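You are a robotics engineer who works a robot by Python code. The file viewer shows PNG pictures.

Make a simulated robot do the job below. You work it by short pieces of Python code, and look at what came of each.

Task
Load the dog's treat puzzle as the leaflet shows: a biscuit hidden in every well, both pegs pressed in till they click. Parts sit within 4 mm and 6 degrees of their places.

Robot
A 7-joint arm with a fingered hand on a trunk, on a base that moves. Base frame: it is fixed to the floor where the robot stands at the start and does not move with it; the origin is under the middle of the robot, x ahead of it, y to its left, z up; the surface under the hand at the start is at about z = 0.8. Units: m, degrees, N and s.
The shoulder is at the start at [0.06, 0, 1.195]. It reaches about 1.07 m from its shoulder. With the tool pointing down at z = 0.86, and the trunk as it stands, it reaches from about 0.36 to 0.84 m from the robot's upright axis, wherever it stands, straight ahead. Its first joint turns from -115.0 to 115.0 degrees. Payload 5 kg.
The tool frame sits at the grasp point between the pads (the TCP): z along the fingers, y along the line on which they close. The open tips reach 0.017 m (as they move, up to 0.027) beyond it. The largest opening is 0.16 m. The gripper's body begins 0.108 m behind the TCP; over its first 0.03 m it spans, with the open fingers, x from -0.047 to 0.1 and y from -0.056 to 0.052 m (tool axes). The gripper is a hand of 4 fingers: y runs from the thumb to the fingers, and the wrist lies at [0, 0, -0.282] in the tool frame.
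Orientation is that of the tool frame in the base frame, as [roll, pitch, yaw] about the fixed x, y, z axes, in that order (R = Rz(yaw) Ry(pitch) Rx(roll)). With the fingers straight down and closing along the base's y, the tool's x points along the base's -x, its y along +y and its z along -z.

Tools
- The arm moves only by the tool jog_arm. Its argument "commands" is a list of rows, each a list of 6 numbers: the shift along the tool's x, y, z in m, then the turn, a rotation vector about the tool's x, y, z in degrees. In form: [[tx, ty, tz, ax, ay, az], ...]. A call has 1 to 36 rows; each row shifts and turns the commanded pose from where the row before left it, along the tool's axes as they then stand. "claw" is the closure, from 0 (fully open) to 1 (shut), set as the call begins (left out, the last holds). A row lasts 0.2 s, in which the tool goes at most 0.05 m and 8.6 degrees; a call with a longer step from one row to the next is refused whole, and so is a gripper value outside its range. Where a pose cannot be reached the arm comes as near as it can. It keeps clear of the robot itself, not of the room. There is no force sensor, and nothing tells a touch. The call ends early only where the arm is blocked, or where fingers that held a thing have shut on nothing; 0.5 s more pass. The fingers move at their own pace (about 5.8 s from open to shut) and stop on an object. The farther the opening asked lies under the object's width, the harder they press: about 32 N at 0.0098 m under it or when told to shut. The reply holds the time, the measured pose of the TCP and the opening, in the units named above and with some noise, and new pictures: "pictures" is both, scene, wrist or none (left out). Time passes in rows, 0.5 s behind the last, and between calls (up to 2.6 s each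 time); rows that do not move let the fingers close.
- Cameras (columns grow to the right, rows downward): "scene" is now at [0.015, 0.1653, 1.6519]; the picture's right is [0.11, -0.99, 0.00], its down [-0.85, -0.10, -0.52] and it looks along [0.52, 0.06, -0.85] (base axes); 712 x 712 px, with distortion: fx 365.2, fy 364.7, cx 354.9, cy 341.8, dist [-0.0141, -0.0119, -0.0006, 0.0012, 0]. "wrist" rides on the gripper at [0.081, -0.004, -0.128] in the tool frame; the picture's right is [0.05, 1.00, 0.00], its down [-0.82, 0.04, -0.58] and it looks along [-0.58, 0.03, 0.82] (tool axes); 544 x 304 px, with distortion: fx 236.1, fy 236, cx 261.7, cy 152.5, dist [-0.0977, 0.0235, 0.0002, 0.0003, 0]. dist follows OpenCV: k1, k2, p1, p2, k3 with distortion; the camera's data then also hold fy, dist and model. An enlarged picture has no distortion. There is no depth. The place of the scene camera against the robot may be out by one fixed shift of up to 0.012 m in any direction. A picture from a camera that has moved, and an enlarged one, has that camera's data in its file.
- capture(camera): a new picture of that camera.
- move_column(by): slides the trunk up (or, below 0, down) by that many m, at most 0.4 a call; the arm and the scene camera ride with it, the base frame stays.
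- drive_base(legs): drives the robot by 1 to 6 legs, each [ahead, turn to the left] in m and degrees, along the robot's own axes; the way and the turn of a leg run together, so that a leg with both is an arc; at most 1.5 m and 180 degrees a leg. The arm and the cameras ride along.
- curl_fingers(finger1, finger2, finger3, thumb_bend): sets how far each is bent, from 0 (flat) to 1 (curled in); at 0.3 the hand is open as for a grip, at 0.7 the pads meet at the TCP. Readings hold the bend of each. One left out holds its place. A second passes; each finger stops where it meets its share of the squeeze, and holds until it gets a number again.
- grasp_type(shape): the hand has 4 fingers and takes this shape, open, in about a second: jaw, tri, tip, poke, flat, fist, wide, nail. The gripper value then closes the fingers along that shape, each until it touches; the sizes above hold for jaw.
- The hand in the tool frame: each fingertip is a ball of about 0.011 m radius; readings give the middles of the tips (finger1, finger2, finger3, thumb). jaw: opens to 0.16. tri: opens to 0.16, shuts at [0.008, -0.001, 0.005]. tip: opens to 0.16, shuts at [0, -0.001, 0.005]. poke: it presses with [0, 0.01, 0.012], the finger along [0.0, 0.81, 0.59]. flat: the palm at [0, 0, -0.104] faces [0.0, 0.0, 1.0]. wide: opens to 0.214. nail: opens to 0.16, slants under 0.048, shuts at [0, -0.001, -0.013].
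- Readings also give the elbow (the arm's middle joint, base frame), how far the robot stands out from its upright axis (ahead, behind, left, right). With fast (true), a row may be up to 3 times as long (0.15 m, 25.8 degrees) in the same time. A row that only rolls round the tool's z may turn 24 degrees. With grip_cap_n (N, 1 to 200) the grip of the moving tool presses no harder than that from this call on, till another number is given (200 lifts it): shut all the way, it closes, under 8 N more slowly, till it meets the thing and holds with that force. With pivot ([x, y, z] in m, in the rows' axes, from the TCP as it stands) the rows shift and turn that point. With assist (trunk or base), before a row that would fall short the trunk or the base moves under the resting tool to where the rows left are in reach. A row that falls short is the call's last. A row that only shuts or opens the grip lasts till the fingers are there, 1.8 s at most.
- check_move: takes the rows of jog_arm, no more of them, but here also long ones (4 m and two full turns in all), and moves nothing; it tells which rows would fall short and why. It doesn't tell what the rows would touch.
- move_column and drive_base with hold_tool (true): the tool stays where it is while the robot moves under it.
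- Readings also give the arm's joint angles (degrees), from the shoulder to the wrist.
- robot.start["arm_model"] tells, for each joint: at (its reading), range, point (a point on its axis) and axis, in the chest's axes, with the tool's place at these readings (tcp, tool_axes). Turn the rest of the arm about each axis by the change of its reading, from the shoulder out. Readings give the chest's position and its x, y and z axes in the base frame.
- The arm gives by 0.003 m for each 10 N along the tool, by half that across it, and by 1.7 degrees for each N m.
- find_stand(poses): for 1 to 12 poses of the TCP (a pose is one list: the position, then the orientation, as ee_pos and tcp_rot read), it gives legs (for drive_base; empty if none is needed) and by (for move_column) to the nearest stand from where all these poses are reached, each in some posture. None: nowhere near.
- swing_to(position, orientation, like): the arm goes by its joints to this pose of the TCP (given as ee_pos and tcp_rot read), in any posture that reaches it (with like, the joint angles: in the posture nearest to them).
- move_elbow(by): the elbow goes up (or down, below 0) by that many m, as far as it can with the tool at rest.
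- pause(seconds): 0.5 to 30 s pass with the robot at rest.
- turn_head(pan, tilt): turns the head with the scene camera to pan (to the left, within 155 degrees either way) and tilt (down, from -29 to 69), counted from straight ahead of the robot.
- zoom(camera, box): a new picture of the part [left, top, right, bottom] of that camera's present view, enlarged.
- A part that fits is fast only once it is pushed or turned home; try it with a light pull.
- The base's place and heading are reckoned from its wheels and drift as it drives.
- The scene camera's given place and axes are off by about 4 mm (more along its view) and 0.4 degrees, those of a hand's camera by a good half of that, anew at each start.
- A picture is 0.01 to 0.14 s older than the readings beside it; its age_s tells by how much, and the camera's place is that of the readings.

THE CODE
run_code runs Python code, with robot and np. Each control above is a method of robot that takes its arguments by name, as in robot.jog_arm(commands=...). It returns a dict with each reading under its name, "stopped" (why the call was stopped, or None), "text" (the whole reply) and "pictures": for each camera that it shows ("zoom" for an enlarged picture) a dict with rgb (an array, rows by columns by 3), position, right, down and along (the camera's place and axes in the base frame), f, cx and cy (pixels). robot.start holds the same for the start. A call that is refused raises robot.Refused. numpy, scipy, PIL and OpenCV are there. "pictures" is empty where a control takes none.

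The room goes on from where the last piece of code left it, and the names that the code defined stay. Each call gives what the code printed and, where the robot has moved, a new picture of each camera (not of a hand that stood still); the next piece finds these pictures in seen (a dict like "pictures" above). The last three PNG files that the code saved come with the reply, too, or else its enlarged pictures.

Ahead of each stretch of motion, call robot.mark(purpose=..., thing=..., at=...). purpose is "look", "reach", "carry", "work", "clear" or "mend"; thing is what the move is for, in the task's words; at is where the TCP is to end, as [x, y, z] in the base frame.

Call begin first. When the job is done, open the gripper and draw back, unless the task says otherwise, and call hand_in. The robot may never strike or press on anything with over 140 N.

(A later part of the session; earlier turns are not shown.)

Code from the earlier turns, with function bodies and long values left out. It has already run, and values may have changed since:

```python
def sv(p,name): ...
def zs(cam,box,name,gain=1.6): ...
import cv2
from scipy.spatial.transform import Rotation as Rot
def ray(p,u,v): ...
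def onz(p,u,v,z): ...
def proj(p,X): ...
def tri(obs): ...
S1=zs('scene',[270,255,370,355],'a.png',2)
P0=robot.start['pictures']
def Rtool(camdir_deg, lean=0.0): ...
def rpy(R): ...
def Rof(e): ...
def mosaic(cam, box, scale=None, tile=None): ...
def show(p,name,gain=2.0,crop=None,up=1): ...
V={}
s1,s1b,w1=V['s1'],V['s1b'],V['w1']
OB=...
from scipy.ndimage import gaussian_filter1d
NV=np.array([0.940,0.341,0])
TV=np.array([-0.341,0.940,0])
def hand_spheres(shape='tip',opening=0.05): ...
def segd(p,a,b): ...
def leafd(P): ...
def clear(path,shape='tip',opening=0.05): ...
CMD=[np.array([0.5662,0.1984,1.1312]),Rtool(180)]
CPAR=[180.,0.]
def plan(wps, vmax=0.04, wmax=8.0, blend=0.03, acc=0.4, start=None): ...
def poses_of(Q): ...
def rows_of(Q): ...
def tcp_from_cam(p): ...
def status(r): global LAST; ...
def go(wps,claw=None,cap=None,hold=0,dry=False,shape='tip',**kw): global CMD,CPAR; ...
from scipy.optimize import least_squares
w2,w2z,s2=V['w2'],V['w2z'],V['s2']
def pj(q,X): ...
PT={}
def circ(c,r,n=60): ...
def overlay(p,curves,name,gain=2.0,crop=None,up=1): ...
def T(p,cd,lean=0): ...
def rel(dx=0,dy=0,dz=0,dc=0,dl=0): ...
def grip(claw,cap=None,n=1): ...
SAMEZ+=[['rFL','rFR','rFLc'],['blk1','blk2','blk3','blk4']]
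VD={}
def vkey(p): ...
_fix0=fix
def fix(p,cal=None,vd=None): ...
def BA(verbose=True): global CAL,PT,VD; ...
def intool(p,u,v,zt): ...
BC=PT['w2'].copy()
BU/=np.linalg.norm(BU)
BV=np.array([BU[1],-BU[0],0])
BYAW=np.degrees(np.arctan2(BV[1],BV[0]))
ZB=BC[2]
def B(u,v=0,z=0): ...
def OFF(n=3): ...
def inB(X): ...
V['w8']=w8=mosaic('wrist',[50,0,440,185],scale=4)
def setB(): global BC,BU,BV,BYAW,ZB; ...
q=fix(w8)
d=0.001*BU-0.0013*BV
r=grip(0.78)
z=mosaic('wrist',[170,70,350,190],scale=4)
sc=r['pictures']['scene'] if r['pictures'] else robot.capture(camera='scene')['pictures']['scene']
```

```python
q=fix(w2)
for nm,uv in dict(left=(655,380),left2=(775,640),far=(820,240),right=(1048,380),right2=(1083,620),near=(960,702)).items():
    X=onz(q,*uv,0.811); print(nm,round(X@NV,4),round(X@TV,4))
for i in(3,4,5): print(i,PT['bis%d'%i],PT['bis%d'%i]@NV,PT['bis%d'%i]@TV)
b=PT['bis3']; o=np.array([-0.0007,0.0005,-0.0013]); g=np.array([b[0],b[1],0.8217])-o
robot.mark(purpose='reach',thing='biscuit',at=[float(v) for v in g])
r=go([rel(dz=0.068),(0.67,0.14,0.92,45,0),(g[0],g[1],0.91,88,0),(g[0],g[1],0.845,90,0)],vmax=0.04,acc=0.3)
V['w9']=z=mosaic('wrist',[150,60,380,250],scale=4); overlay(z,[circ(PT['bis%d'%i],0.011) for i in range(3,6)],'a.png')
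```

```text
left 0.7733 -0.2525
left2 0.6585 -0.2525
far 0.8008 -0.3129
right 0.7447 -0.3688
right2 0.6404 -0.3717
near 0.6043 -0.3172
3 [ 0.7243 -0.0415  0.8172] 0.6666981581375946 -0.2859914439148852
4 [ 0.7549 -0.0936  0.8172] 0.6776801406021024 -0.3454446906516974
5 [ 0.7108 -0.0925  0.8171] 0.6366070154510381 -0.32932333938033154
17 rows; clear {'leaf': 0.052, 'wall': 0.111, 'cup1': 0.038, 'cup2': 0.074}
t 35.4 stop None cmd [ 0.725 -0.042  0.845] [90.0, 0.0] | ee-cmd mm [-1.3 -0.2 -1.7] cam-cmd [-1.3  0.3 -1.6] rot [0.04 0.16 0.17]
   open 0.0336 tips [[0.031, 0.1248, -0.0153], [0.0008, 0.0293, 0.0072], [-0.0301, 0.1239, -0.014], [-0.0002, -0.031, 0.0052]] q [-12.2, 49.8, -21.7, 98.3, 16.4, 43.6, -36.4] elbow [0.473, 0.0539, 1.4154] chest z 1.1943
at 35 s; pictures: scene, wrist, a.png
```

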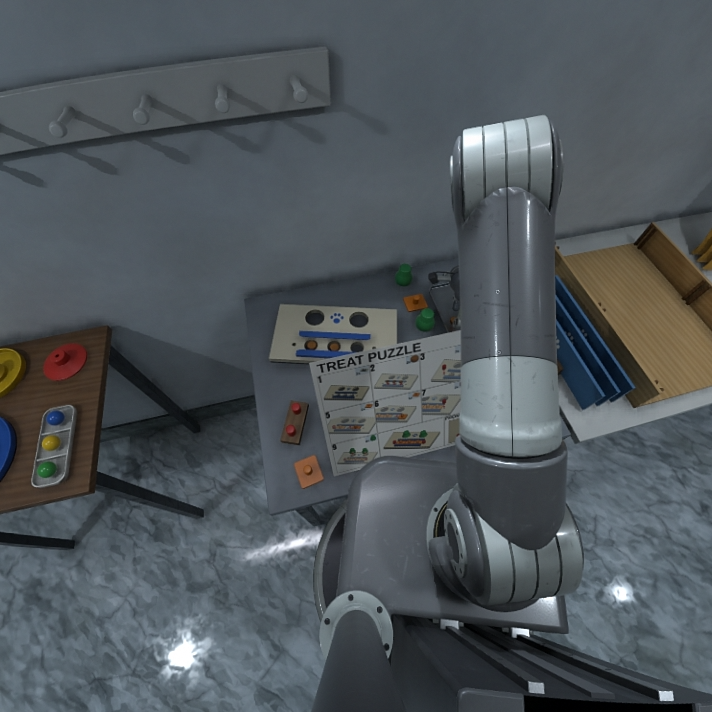

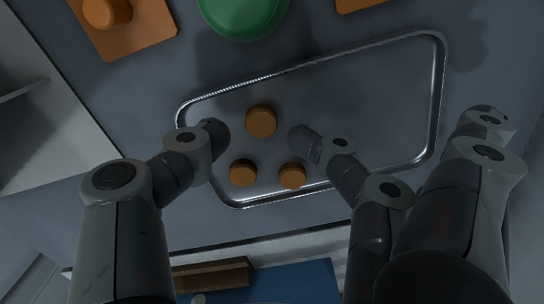

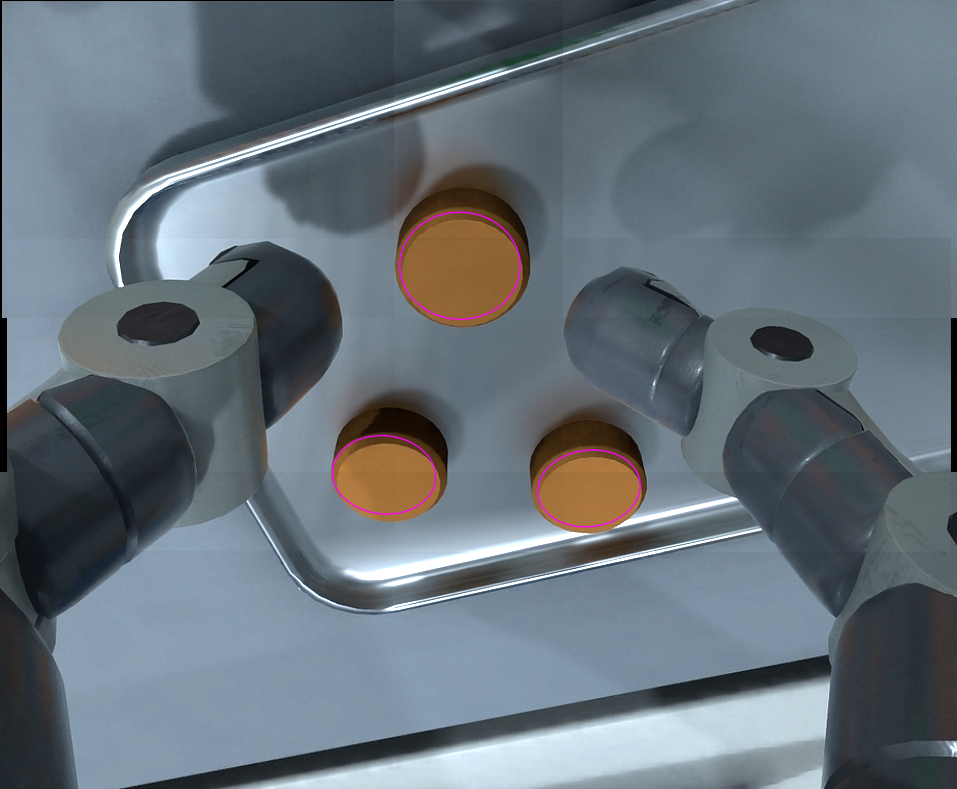

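```python
w9=V['w9']; OB['bis3']+=[(w9,463,273)];OB['bis5']+=[(w9,389,482)];OB['bis4']+=[(w9,590,495)]
V['w9s']=mosaic('wrist',[40,0,420,76],scale=4); show(V['w9s'],'b.png')
BA(False); setB()
def tcp_fix(p):
    pp,R=tcp_from_cam(p); d=VD.get(vkey(p),np.zeros(6)); Rd=Rot.from_rotvec(d[3:]).as_matrix()
    return p['position']+d[:3]+Rd@(pp-p['position']),Rd@R
pp,R=tcp_fix(w9); d=PT['bis3']+[0,0,0.0048]-pp; print(PT['bis3'],pp,d)
r=go([rel(*d)],vmax=0.015)
r=grip(0.89)
z=mosaic('wrist',[200,100,320,170],scale=5,tile=(120,70)); show(z,'a.png')
```

```text
b.png (365, 1684, 3)
rms 0.47542841524226676 max 2.293140321843186 wrist mm [ 1.1095 -1.5414  0.1956] deg [ 0.012   0.1383 -0.1046] sd [0.3996 0.4032 0.7974] [0.0993 0.0784 0.0857] scene [ 0.8571 -2.4717 -2.8267] [-0.3793 -0.2081 -0.2354] pre [-0.      0.0001  0.0007]
BC [0.5962 0.2789 0.8249] 3.5587457685826753
[ 0.7246 -0.0417  0.817 ] [ 0.7234 -0.041   0.843 ] [ 0.0012 -0.0007 -0.0212]
4 rows; clear {'leaf': 0.082, 'wall': 0.11, 'cup1': 0.043, 'cup2': 0.074}
t 36.4 stop None cmd [ 0.7262 -0.0427  0.8238] [90.0, 0.0] | ee-cmd mm [-0.3  0.7  0.1] cam-cmd [-0.4  1.2 -0.2] rot [0.09 0.21 0.05]
   open 0.0342 tips [[0.031, 0.1248, -0.0153], [-0.0003, 0.0276, 0.0081], [-0.0301, 0.1239, -0.014], [-0.0002, -0.031, 0.0052]] q [-11.3, 52.1, -20.7, 97.3, 17.5, 41.9, -36.3] elbow [0.4842, 0.0537, 1.4039] chest z 1.1944
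t 37.7 stop None cmd [ 0.7262 -0.0427  0.8238] [90.0, 0.0] | ee-cmd mm [-1.   0.4 -1.5] cam-cmd [-1.1 -1.  -1.4] rot [0.03 0.24 0.09]
   open 0.0207 tips [[0.03, 0.1101, -0.002], [-0.0006, 0.0186, 0.004], [-0.0306, 0.1083, -0.0034], [0.0004, -0.0216, 0.0038]] q [-11.2, 52.2, -20.6, 97.3, 17.6, 41.8, -36.4] elbow [0.4858, 0.0495, 1.4015] chest z 1.1943
a.png (352, 625, 3)
at 38 s; pictures: scene, wrist, b.png, a.png
```

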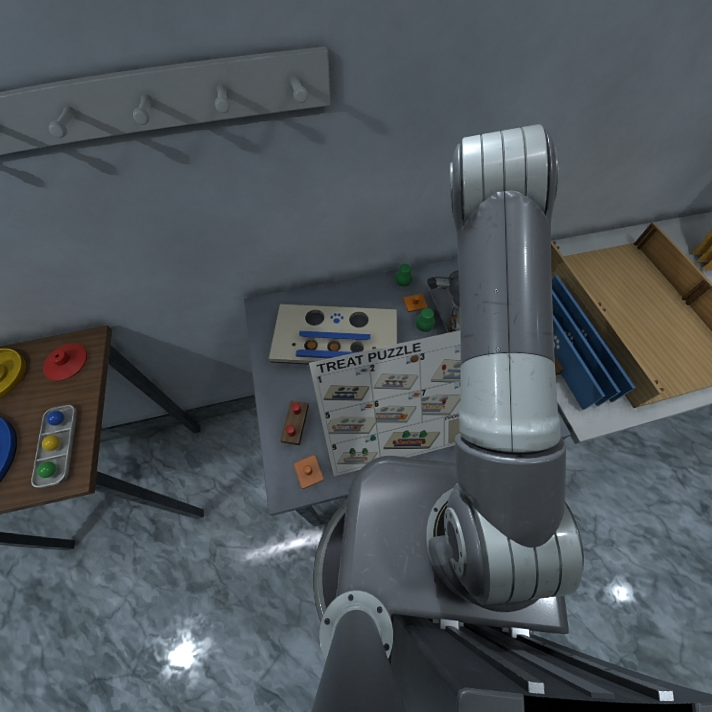

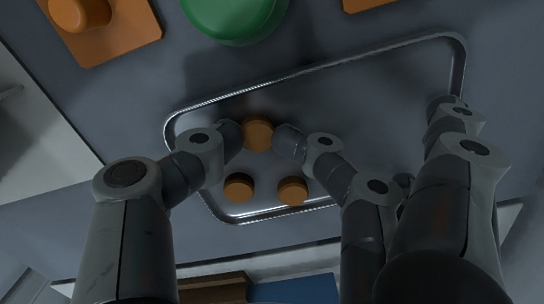

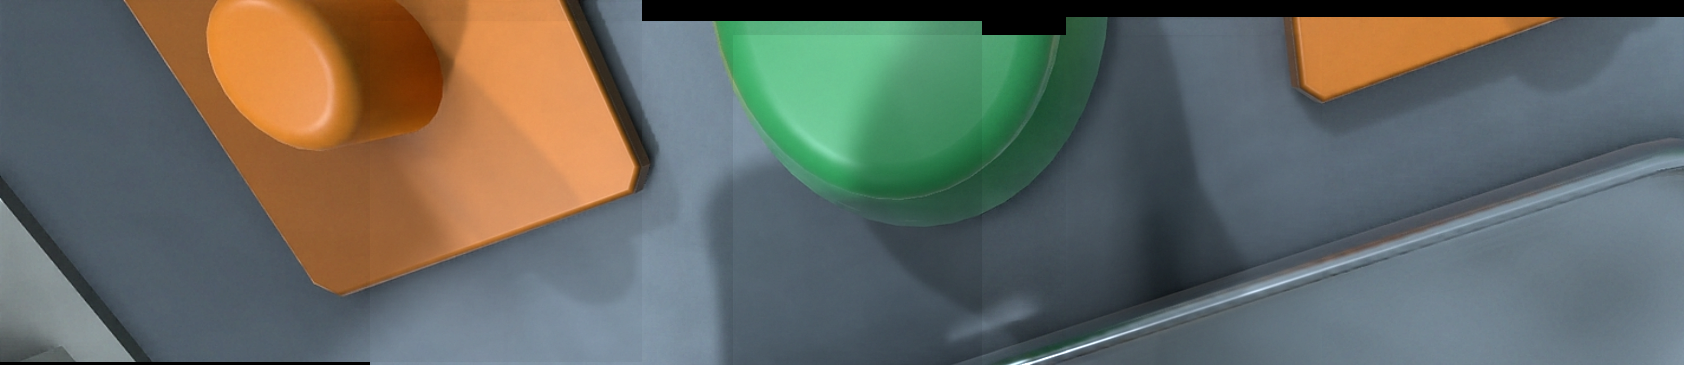

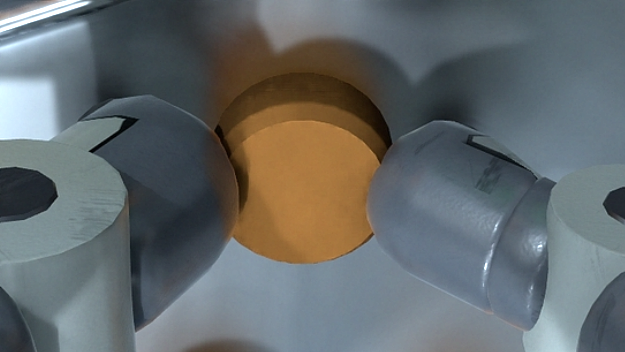

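```python
_go=go
def go(wps,minclear=0.012,**kw):
    pk={k:v for k,v in kw.items() if k in('vmax','wmax','blend','acc')}
    c=clear(poses_of(plan(wps,**pk)),kw.get('shape','tip'))
    assert kw.get('dry') or min(c.values())>=minclear,c
    return _go(wps,**kw)
h=intool(z,304,192.5,0.006); print(h)
o=np.array([-0.0015,0.0004,-0.0012])
g=B(-0.061,0,0.0205)-Rtool(3.5)@np.array([h[0],h[1],0])-o
robot.mark(purpose='carry',thing='biscuit',at=[float(v) for v in g])
r=go([rel(dz=0.085),(0.68,0.10,0.92,40,0),(g[0]+0.003,g[1],0.895,3.3,0),(*g,3.3,0)],vmax=0.04,acc=0.25)
z=mosaic('wrist',[150,70,400,190],scale=4); overlay(z,[circ(B(-0.061),0.018),circ(B(0),0.018),circ(PT['hR'],0.0055),circ(B(-0.061,0,0.0145),0.011)],'a.png')
```

```text
[ 0.0001 -0.0008  0.006 ]
18 rows; clear {'leaf': 0.034, 'wall': 0.11, 'cup1': 0.037, 'cup2': 0.074}
t 41.7 stop None cmd [0.6014 0.2169 0.8466] [3.3, 0.0] | ee-cmd mm [-0.2  0.  -1.9] cam-cmd [-0.1  0.6 -1.7] rot [0.02 0.07 0.46]
   open 0.0207 tips [[0.0299, 0.099, 0.0036], [-0.0006, 0.0186, 0.004], [-0.0295, 0.0949, 0.0056], [0.0004, -0.0216, 0.0038]] q [-60.6, 50.4, -41.9, 113.3, 43.5, 45.1, 57.1] elbow [0.3384, 0.2643, 1.4211] chest z 1.1945
at 42 s; pictures: scene, wrist, a.png
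```

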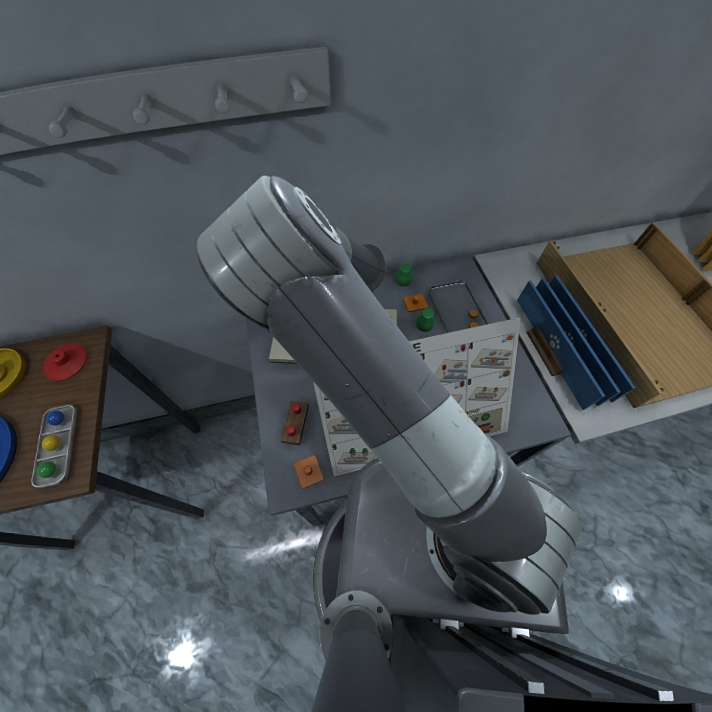

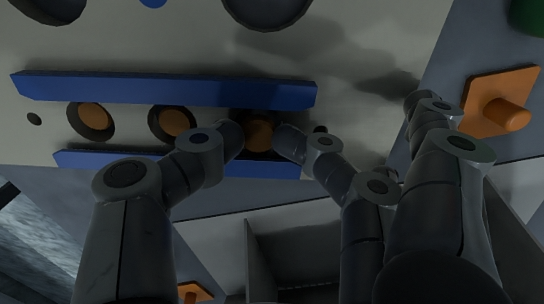

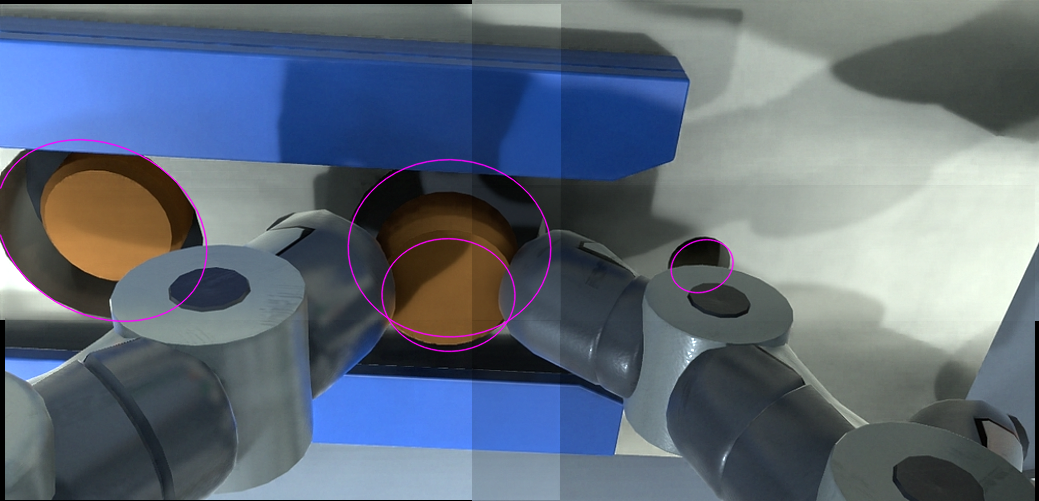

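```python
V['w10s']=mosaic('wrist',[440,50,544,150],scale=4,tile=(104,58)); show(V['w10s'],'b.png',1.8)
robot.mark(purpose='clear',thing='biscuit',at=[float(v) for v in CMD[0]])
r=grip(0.775)
z=mosaic('wrist',[170,70,350,190],scale=4); overlay(z,[circ(B(-0.061),0.018),circ(B(-0.061,0,-0.004),0.011)],'a.png')
# add a roll (raises the idle-finger side) to the pose parameters
_Rt=Rtool
def Rtool(cd,lean=0.,roll=0.): return _Rt(cd,lean)@Rot.from_euler('x',-roll,degrees=True).as_matrix()
CPAR=CPAR+[0.]
def plan(wps,vmax=0.04,wmax=8.0,blend=0.03,acc=0.4,start=None):
    st=np.r_[CMD[0],CPAR] if start is None else np.array(start,float)
    Q=np.array([st]+[(list(w)+[0,0])[:6] for w in wps],float)
    def cost(d): return np.maximum(np.linalg.norm(d[:,:3],axis=1)/vmax,np.linalg.norm(d[:,3:],axis=1)/wmax)
    s=np.r_[0,np.cumsum(cost(np.diff(Q,axis=0))+1e-9)]
    N=1500; ss=np.linspace(0,s[-1],N); D=np.stack([np.interp(ss,s,Q[:,i]) for i in range(6)],1)
    if len(wps)>1 and blend>0:
        sg=blend/vmax/2/(s[-1]/N); pad=int(4*sg)+1
        D=gaussian_filter1d(np.pad(D,((pad,pad),(0,0)),mode='edge'),sg,axis=0,mode='nearest'); D[0]=Q[0];D[-1]=Q[-1]
    s=np.r_[0,np.cumsum(cost(np.diff(D,axis=0))+1e-12)]; L=s[-1]; n=1
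    while True:
        v=np.array([min(1,acc*(i+1),acc*0.75*(n-i)) for i in range(n)])
        if v.sum()>=L: break
        n+=1
    u=np.cumsum(v)/v.sum()*L
    return np.stack([np.interp(u,s,D[:,i]) for i in range(6)],1)
def poses_of(Q): return [(q[:3],Rtool(*q[3:])) for q in Q]
def rel(dx=0,dy=0,dz=0,dc=0,dl=0,dr=0): return tuple(CMD[0]+[dx,dy,dz])+(CPAR[0]+dc,CPAR[1]+dl,CPAR[2]+dr)
def go(wps,claw=None,cap=None,hold=0,dry=False,shape='tip',minclear=0.012,**kw):
    global CMD,CPAR
    Q=plan(wps,**kw); rows=rows_of(Q); c=clear(poses_of(Q),shape); print(len(rows),'rows; clear',c)
    if dry:
        print(robot.check_move(commands=rows[:36])['text'][:600]); return
    assert min(c.values())>=minclear,c
    rows+= [[0.]*6]*hold; Q=np.vstack([Q]+[Q[-1:]]*hold)
    for i in range(0,len(rows),36):
        a=dict(commands=rows[i:i+36])
        if claw is not None and i==0: a['claw']=float(claw)
        if cap is not None and i==0: a['grip_cap_n']=cap
        r=robot.jog_arm(**a); q=Q[min(i+35,len(Q)-1)]
        CMD=[q[:3].copy(),Rtool(*q[3:])]; CPAR=[round(float(v),3) for v in q[3:]]
        if r['stopped']: print(r['text']); break
    status(r)
    assert not r['stopped'],r['stopped']
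    return r
print(PT['pegF'],PT['pegN'],PT['blk1'])
pf=PT['pegF']
for cd in(70,90,110):
    for ln in(0,8,12,16): print(cd,ln,[clear([(pf+[0,0,dz],Rtool(cd,ln,2))])['leaf'] for dz in(-0.003,0.04)])
go([rel(dz=0.05),(0.57,0.39,0.90,60,8,2),(0.45,0.37,0.90,90,10,2),(pf[0],pf[1],0.875,90,10,2)],dry=True)
```

```text
b.png (464, 502, 3)
t 43.2 stop None cmd [0.6014 0.2169 0.8466] [3.3, 0.0] | ee-cmd mm [-0.1 -0.1 -1.7] cam-cmd [-1.  -0.3 -1.6] rot [0.03 0.07 0.02]
   open 0.0366 tips [[0.0301, 0.124, -0.0141], [0.0002, 0.0278, 0.0055], [-0.0297, 0.1253, -0.015], [-0.0006, -0.0302, 0.0046]] q [-60.7, 50.5, -42.0, 113.3, 43.6, 45.2, 57.6] elbow [0.3381, 0.2645, 1.4156] chest z 1.1945
[0.4111 0.3409 0.8443] [0.3573 0.3429 0.8443] [0.4345 0.3623 0.8188]
70 0 [-0.009, -0.008]
70 8 [0.006, 0.01]
70 12 [0.013, 0.018]
70 16 [0.019, 0.02]
90 0 [-0.002, 0.002]
90 8 [0.016, 0.019]
90 12 [0.025, 0.028]
90 16 [0.031, 0.032]
110 0 [0.003, 0.003]
110 8 [0.021, 0.021]
110 12 [0.03, 0.03]
110 16 [0.038, 0.038]
16 rows; clear {'leaf': 0.023, 'wall': 0.14, 'cup1': 0.051, 'cup2': 0.177}
every row is in reach
fingertips at the last pose, as now bent (base frame): [[0.534, 0.374, 0.886], [0.438, 0.34, 0.868], [0.535, 0.315, 0.897], [0.38, 0.34, 0.868]]
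at 43 s; pictures: scene, wrist, b.png, a.png
```

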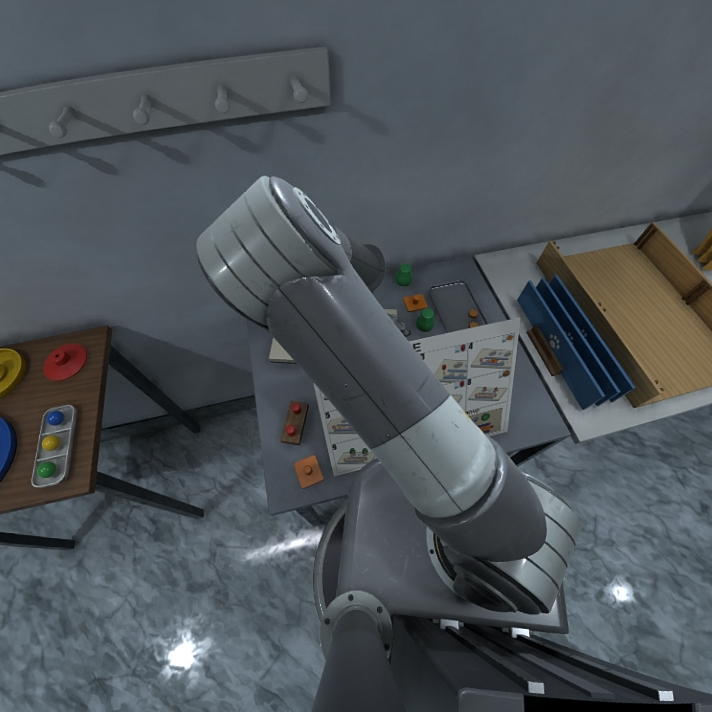

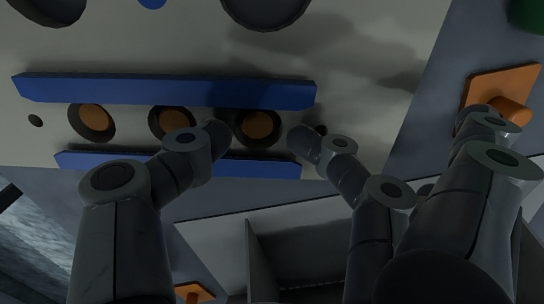

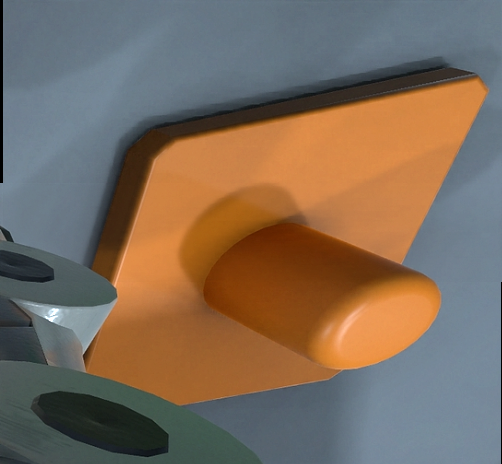

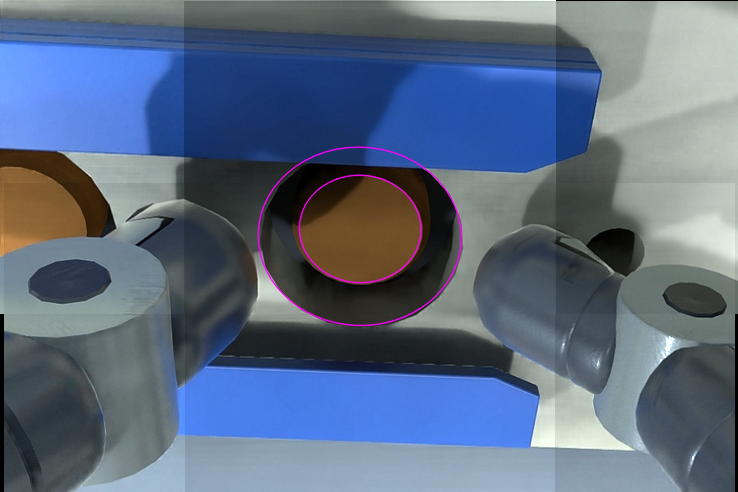

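```python
print(tri([(fix(S1),344,450),(fix(s1),296,609),(fix(dict(P0['wrist'],cam='wrist',pre=True)),374.5,51)]))
robot.mark(purpose='reach',thing='peg',at=[float(pf[0]),float(pf[1]),0.841])
r=go([rel(dz=0.05),(0.57,0.385,0.90,65,8,2),(0.45,0.375,0.90,118,10,2),(pf[0]+0.001,pf[1]+0.001,0.876,125,10,2)],acc=0.3)
V['w11']=z=mosaic('wrist',[140,50,380,220],scale=4); overlay(z,[circ(PT[k]-[0,0,dz],0.011) for k in('pegF','pegN') for dz in(0,0.0255)],'a.png')
```

```text
(array([0.4159, 0.2855, 1.0671]), [0.00017039388849743157, 0.0004910488698514154, 0.00032837773388110636])
20 rows; clear {'leaf': 0.016, 'wall': 0.132, 'cup1': 0.05, 'cup2': 0.175}
t 47.7 stop None cmd [0.4121 0.3419 0.876 ] [125.0, 10.0, 2.0] | ee-cmd mm [-1.1 -0.9 -1.3] cam-cmd [-0.9  0.1 -1.9] rot [-0.01  0.04  0.1 ]
   open 0.0367 tips [[0.0296, 0.1239, -0.0155], [0.0002, 0.0278, 0.0055], [-0.0297, 0.1223, -0.013], [-0.0006, -0.0302, 0.0046]] q [-81.0, 35.3, -23.4, 124.3, 0.5, 29.7, 11.1] elbow [0.2155, 0.2494, 1.4877] chest z 1.1948
at 48 s; pictures: scene, wrist, a.png
```

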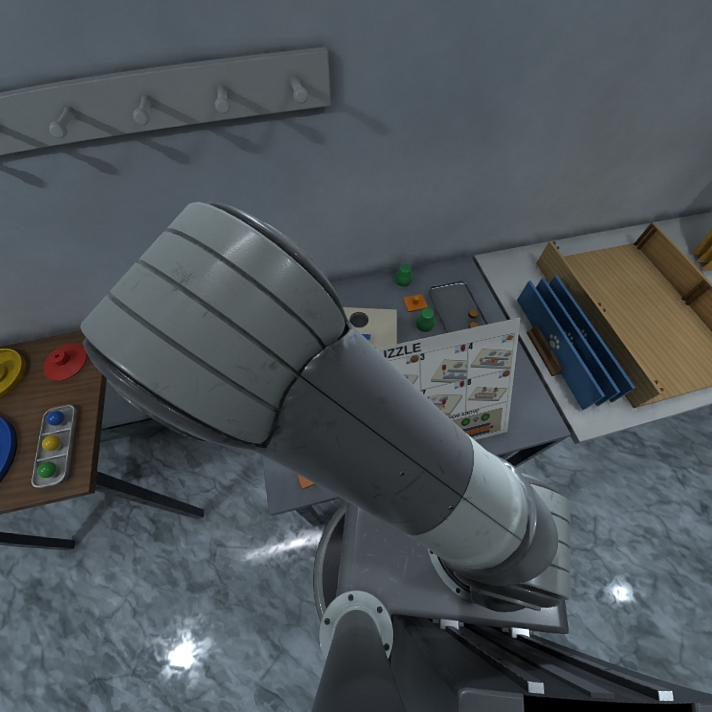

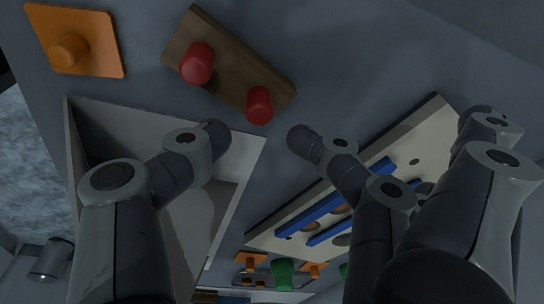

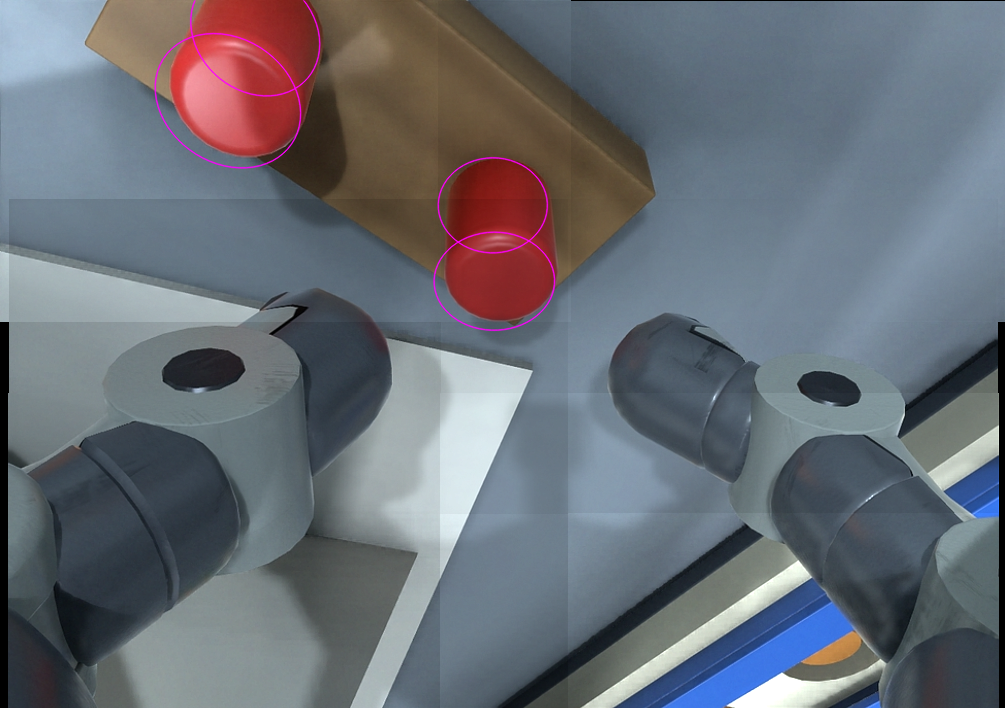

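```python
V['w11a']=mosaic('wrist',[10,0,310,135],scale=4); show(V['w11a'],'a.png',1.6)
V['w11b']=mosaic('wrist',[225,80,470,300],scale=4); show(V['w11b'],'b.png',1.6)
```

```text
a.png (616, 1332, 3)
b.png (968, 1082, 3)
at 48 s; pictures: a.png, b.png
```

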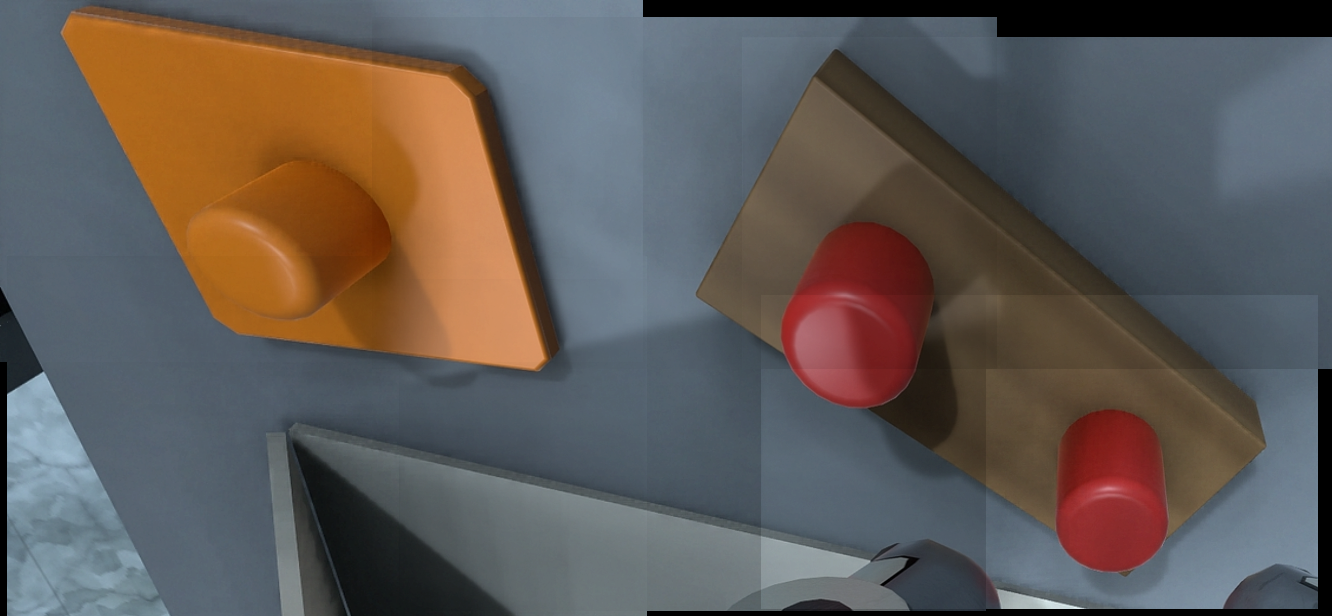

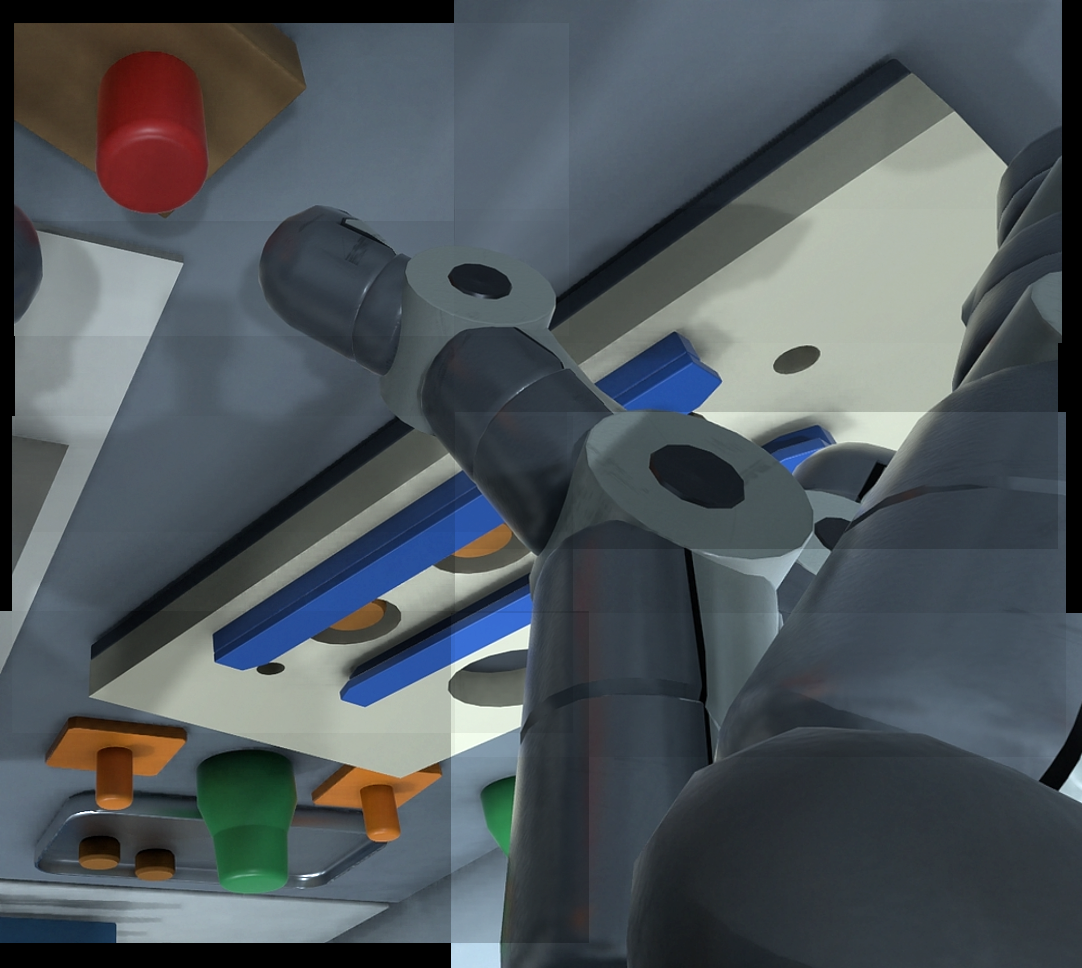

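```python
a_,b_=V['w11a'],V['w11b']
OB['blk1']+=[(a_,1266,446)];OB['blk2']+=[(a_,1126,577)];OB['blk3']+=[(a_,814,77)];OB['blk4']+=[(a_,696,295)]
OB['bNL']+=[(b_,955,112)];OB['bNR']+=[(b_,89.5,695.5)];OB['bFR']+=[(b_,401.5,777.5)];OB['hL']+=[(b_,796.5,360)];OB['hR']+=[(b_,270.5,668.5)]
OB['bis5']+=[(b_,99,862.5)];OB['bis4']+=[(b_,154.5,873.5)];OB['cup1']+=[(b_,253,885)];OB['k1']+=[(b_,114,804)];OB['k2']+=[(b_,385,837)]
OB['pegF']+=[(a_,1112,530)];OB['pegN']+=[(a_,847,352)];OB['k0']+=[(a_,243,268)]
BA(False); setB(); print(VD[vkey(a_)]*1e3)
def mask_of(p,col):
    im=cv2.GaussianBlur(p['rgb'].astype(np.float32),(0,0),1.0); R_,G_,B_=im[...,0],im[...,1],im[...,2]
    if col=='red': return (R_>1.9*G_)&(R_>1.7*B_)&(R_>10)&(G_<1.6*B_+4)
    if col=='orange': return (R_>1.5*B_)&(R_>1.2*G_)&(R_>12)
    if col=='green': return (G_>1.45*R_)&(G_>1.12*B_)&(G_>8)
def contour_at(p,col,uv):
    m=mask_of(p,col).astype(np.uint8); m=cv2.morphologyEx(m,cv2.MORPH_OPEN,np.ones((3,3),np.uint8))
    cs,_=cv2.findContours(m,cv2.RETR_EXTERNAL,cv2.CHAIN_APPROX_NONE)
    c=max([c for c in cs if len(c)>40],key=lambda c:cv2.pointPolygonTest(c,(float(uv[0]),float(uv[1])),True)); return c[::3,0].astype(float)
from scipy.spatial import ConvexHull
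def hull_d(P2,pts):
    E=ConvexHull(P2).equations; return (pts@E[:,:2].T+E[:,2]).max(1)
def rcyl(r,h,f,n=48):
    prof=[(r,0)]+[(r-f+f*np.cos(t),h-f+f*np.sin(t)) for t in np.linspace(0,np.pi/2,5)]
    return np.vstack([circ([0,0,z],rr,n) for rr,z in prof])
def hullcurve(p,P3): h=ConvexHull(pj(fix(p),P3)).vertices; return P3[np.r_[h,h[0]]]
obs=[(p,k,contour_at(p,'red',pj(fix(p),PT[k]-[0,0,0.012]))) for p in(a_,s1b) for k in('pegF','pegN')]
zblk=PT['blk1'][2]
def res(x):
    C={'pegF':np.r_[x[0:2],zblk],'pegN':np.r_[x[2:4],zblk]}; M=rcyl(*x[4:7])
    return np.concatenate([(hull_d(pj(fix(p),M+C[k]+(np.r_[x[7:9],0] if p is s1b else 0)),c)+0.5) for p,k,c in obs])
s=least_squares(res,np.r_[PT['pegF'][:2],PT['pegN'][:2],0.01,0.025,0.003,0,0],loss='cauchy',x_scale=0.001); print(s.x,np.median(np.abs(s.fun)),zblk,PT['pegF'])
PEGF=np.r_[s.x[0:2],zblk];PEGN=np.r_[s.x[2:4],zblk];PEGD=s.x[4:7]
overlay(a_,[hullcurve(a_,rcyl(*PEGD)+c) for c in(PEGF,PEGN)],'a.png',1.6,crop=[650,0,1332,616])
print(tcp_fix(a_)[0],CMD[0])
```

```text
rms 0.5169759784534614 max 2.684403552931362 wrist mm [ 1.1523 -1.5562  0.1943] deg [ 0.0048  0.1079 -0.0757] sd [0.3545 0.3491 0.7257] [0.0598 0.0678 0.0716] scene [-0.7993 -1.7202 -2.2122] [-0.3253 -0.1185 -0.2056] pre [-0.      0.0001  0.0009]
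BC [0.5965 0.279  0.8247] 3.4962981105258106
[-0.4132 -0.17    0.7339 -0.4725  0.3781  0.1585]
[0.4114 0.3416 0.3575 0.3436 0.0102 0.0253 0.0011 0.0006 0.0004] 0.3006455629682705 0.818660401314969 [0.4116 0.3414 0.844 ]
[0.4107 0.3418 0.8748] [0.4121 0.3419 0.876 ]
at 48 s; pictures: a.png
```

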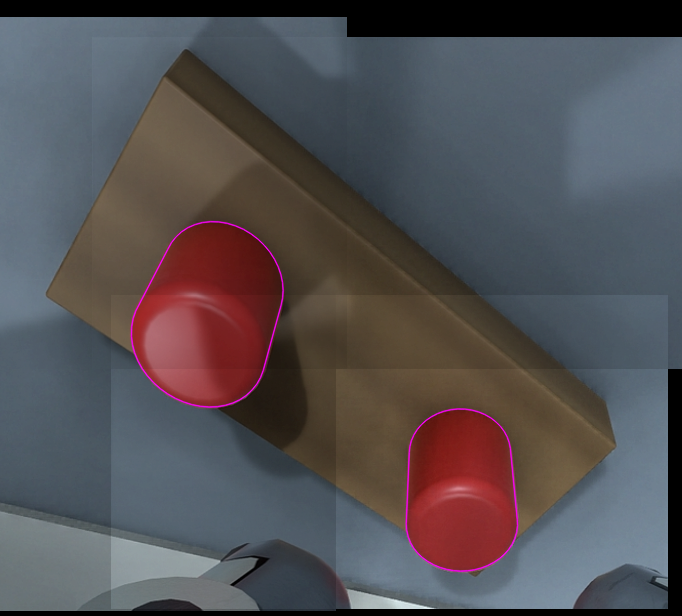

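```python
G=np.array([0,-0.0007,0.0045])
pp,R=tcp_fix(a_); d=PEGF+[0,0,0.017]-(pp+R@G); print(d)
r=go([rel(*d)],vmax=0.018)
z=mosaic('wrist',[150,50,340,180],scale=4); overlay(z,[hullcurve(z,rcyl(*PEGD)+c) for c in(PEGF,PEGN)],'a.png',1.8)
def fit_shift(p,col,M,C,fixz=None,vis=None):
    # translation of a convex model that best fits its outline in this view
    c=contour_at(p,col,pj(fix(p),C+M.mean(0))); q=fix(p)
    if vis is not None: c=c[vis(c)]
    f=lambda x: np.r_[hull_d(pj(q,M+C+x),c)+0.5,x[2]/(fixz or 1)]
    s=least_squares(f,np.zeros(3),loss='soft_l1',x_scale=0.001); s=least_squares(f,s.x,loss='cauchy',x_scale=0.001); return s.x,np.median(np.abs(s.fun))
sh,e=fit_shift(z,'red',rcyl(*PEGD),PEGF); sh2,e2=fit_shift(z,'red',rcyl(*PEGD),PEGN); pp,R=tcp_fix(z)
print(sh,e,sh2,e2,'grip point rel. to peg base',pp+R@G-PEGF-sh)
```

```text
[ 0.0007  0.0008 -0.0347]
4 rows; clear {'leaf': 0.017, 'wall': 0.274, 'cup1': 0.355, 'cup2': 0.403}
t 48.9 stop None cmd [0.4128 0.3427 0.8413] [125.0, 10.0, 2.0] | ee-cmd mm [-1.3  1.7 -3.1] cam-cmd [-0.2  0.9 -2. ] rot [-0.25  0.05  0.15]
   open 0.0367 tips [[0.0296, 0.1239, -0.0155], [0.0002, 0.0278, 0.0055], [-0.0297, 0.1223, -0.013], [-0.0006, -0.0302, 0.0046]] q [-78.9, 40.2, -20.9, 123.0, 3.0, 25.3, 11.8] elbow [0.23, 0.2738, 1.4669] chest z 1.1948
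[ 0.0008 -0.     -0.001 ] 0.36393040147905253 [ 0.0005  0.0002 -0.0007] 0.4286301262534238 grip point rel. to peg base [0.0004 0.001  0.0172]
at 49 s; pictures: scene, wrist, a.png
```

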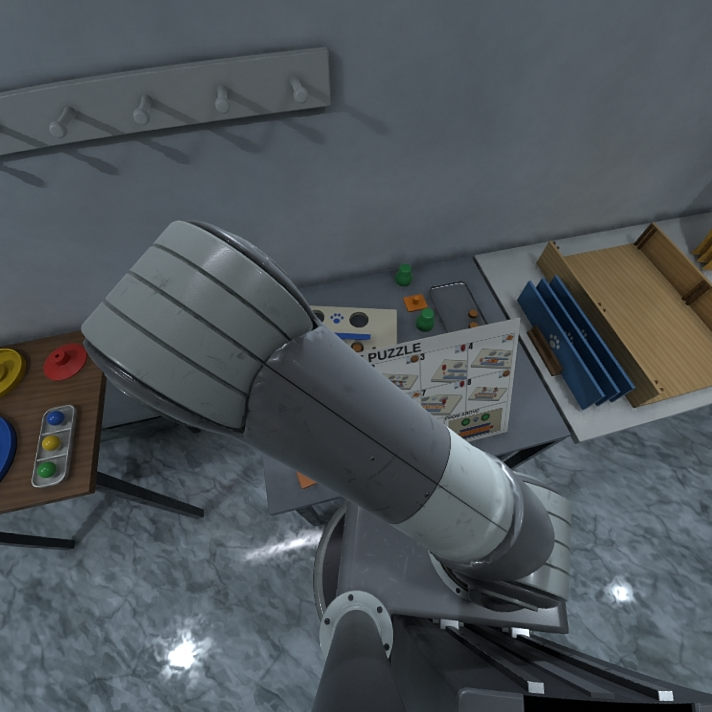

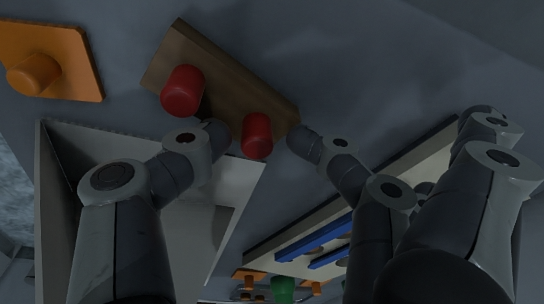

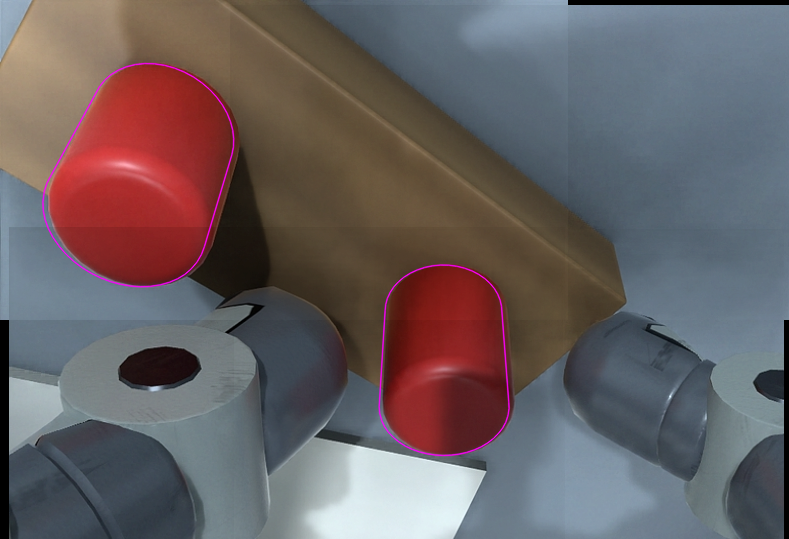

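```python
r=go([rel(-0.0005,-0.0009,0)],claw=1,cap=20,hold=4)
z0=mosaic('wrist',[200,90,320,180],scale=5,tile=(120,68)); show(z0,'a.png')
robot.mark(purpose='carry',thing='peg',at=[float(v) for v in PT['hL']+[0,0,0.022]])
r=go([rel(dz=0.024)],vmax=0.008)
z=mosaic('wrist',[200,70,320,180],scale=5,tile=(120,68)); show(z,'b.png')
```

```text
1 rows; clear {'leaf': 0.016, 'wall': 0.275, 'cup1': 0.355, 'cup2': 0.402}
t 51.1 stop None cmd [0.4123 0.3418 0.8413] [125.0, 10.0, 2.0] | ee-cmd mm [-1.2  1.  -3. ] cam-cmd [-0.9 -0.1 -2.5] rot [-0.04  0.09  0.08]
   open 0.019 tips [[0.0303, 0.1003, 0.0025], [0.0005, 0.0161, 0.0047], [-0.03, 0.1001, 0.0027], [-0.0004, -0.0202, 0.0029]] q [-78.8, 40.1, -20.8, 123.4, 3.1, 25.0, 11.8] elbow [0.2285, 0.2705, 1.4679] chest z 1.1948
a.png (454, 610, 3)
6 rows; clear {'leaf': 0.016, 'wall': 0.275, 'cup1': 0.355, 'cup2': 0.402}
t 52.6 stop None cmd [0.4123 0.3418 0.8653] [125.0, 10.0, 2.0] | ee-cmd mm [-1.8  1.2 -2.6] cam-cmd [-1.8  0.9 -2.2] rot [-0.06  0.11  0.08]
   open 0.019 tips [[0.0296, 0.0979, 0.0039], [0.0005, 0.0161, 0.0047], [-0.0299, 0.0959, 0.0035], [-0.0004, -0.0202, 0.0029]] q [-80.2, 36.8, -22.4, 124.0, 1.2, 28.1, 11.6] elbow [0.2175, 0.2578, 1.4846] chest z 1.1947
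b.png (557, 615, 3)
at 53 s; pictures: scene, wrist, a.png, b.png
```

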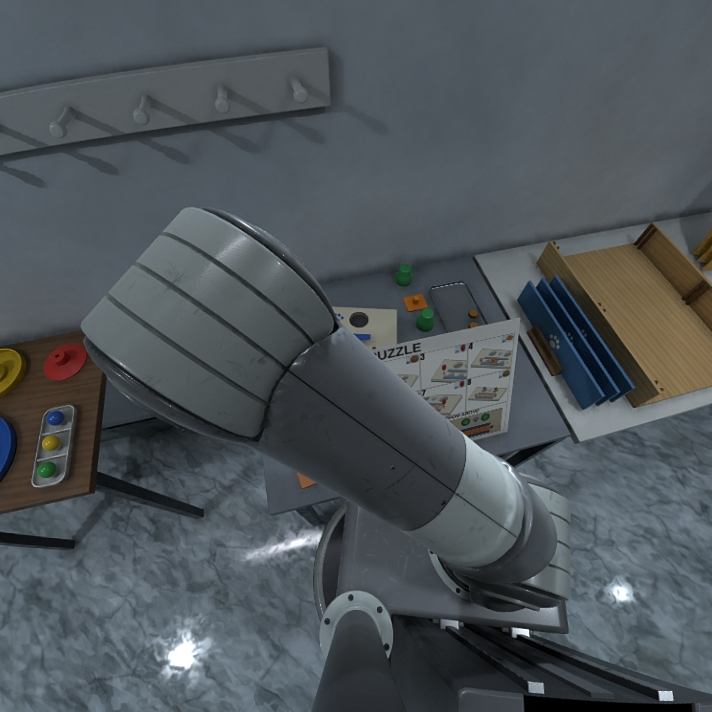

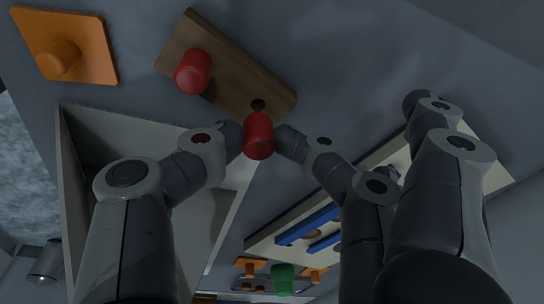

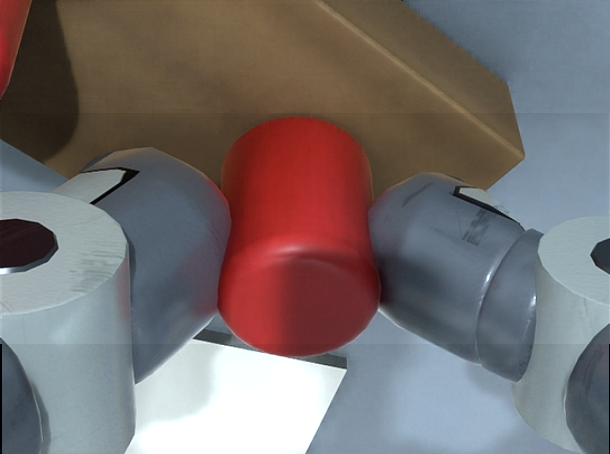

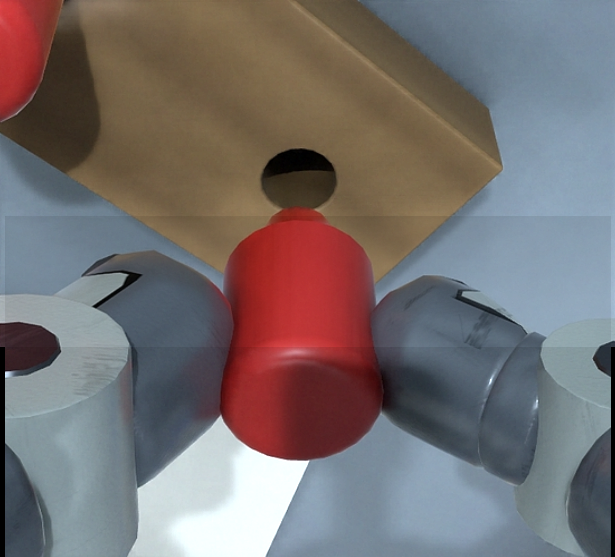

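```python
def toolcam(p):
    q=_fix0(p); pp,R=tcp_from_cam(p); q['position']=R.T@(q['position']-pp)
    for k in('right','down','along'): q[k]=R.T@q[k]
    return q
def peg_in_tool(p,Rn,x0=None,tiltw=0.01):
    # pose of the head (base centre, tilt) in the tool frame; Rn = nominal tool rotation for an upright peg
    q=toolcam(p); C0=G+Rn.T@[0,0,-0.017]; M=rcyl(*PEGD)
    c=contour_at(p,'red',pj(q,G))
    def mod(x): return (M@Rot.from_rotvec([x[3],x[4],0]).as_matrix().T)@Rn+C0+x[:3]
    f=lambda x: np.r_[hull_d(pj(q,mod(x)),c)+0.5,x[3:5]/tiltw]
    s=least_squares(f,np.zeros(5),loss='soft_l1',x_scale=0.001); s=least_squares(f,s.x,loss='cauchy',x_scale=0.001)
    return C0+s.x[:3],np.degrees(s.x[3:5]),np.median(np.abs(s.fun))
Rn=Rtool(125,10,2)
for p in(z0,z): print(peg_in_tool(p,Rn,tiltw=0.001),peg_in_tool(p,Rn,tiltw=1))
PB,_,_=peg_in_tool(z,Rn,tiltw=0.001); q=toolcam(z); dn=Rn.T@[0,0,-1.]
for L in(0.010,0.011,0.012,0.013,0.014):
    for rr in(0.004,0.005):
        P=pj(q,circ([0,0,0],rr)@Rn+PB+dn*L); print(L,rr,np.round([P[:,0].min(),P[:,0].max(),P[:,1].min()],1))
show(z,'a.png',2,crop=[220,130,380,280],up=5)
```

```text
(array([ 0.0026, -0.0012,  0.0202]), array([0.0126, 0.003 ]), np.float64(0.8930350741287043)) (array([ 0.0024, -0.0012,  0.0213]), array([2.6157, 1.8062]), np.float64(0.7898573999672465))
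(array([ 0.0023, -0.0012,  0.0206]), array([ 0.0169, -0.001 ]), np.float64(1.753804535121219)) (array([ 0.002 , -0.0012,  0.022 ]), array([3.1501, 1.9526]), np.float64(1.6743483572957132))
0.01 0.004 [269.4 323.7 214.5]
0.01 0.005 [262.6 330.5 208.8]
0.011 0.004 [269.4 323.5 210.5]
0.011 0.005 [262.6 330.3 204.7]
0.012 0.004 [269.4 323.3 206.4]
0.012 0.005 [262.6 330.1 200.7]
0.013 0.004 [269.4 323.1 202.5]
0.013 0.005 [262.7 329.8 196.7]
0.014 0.004 [269.4 322.9 198.5]
0.014 0.005 [262.7 329.6 192.8]
a.png (750, 800, 3)
at 53 s; pictures: a.png
```

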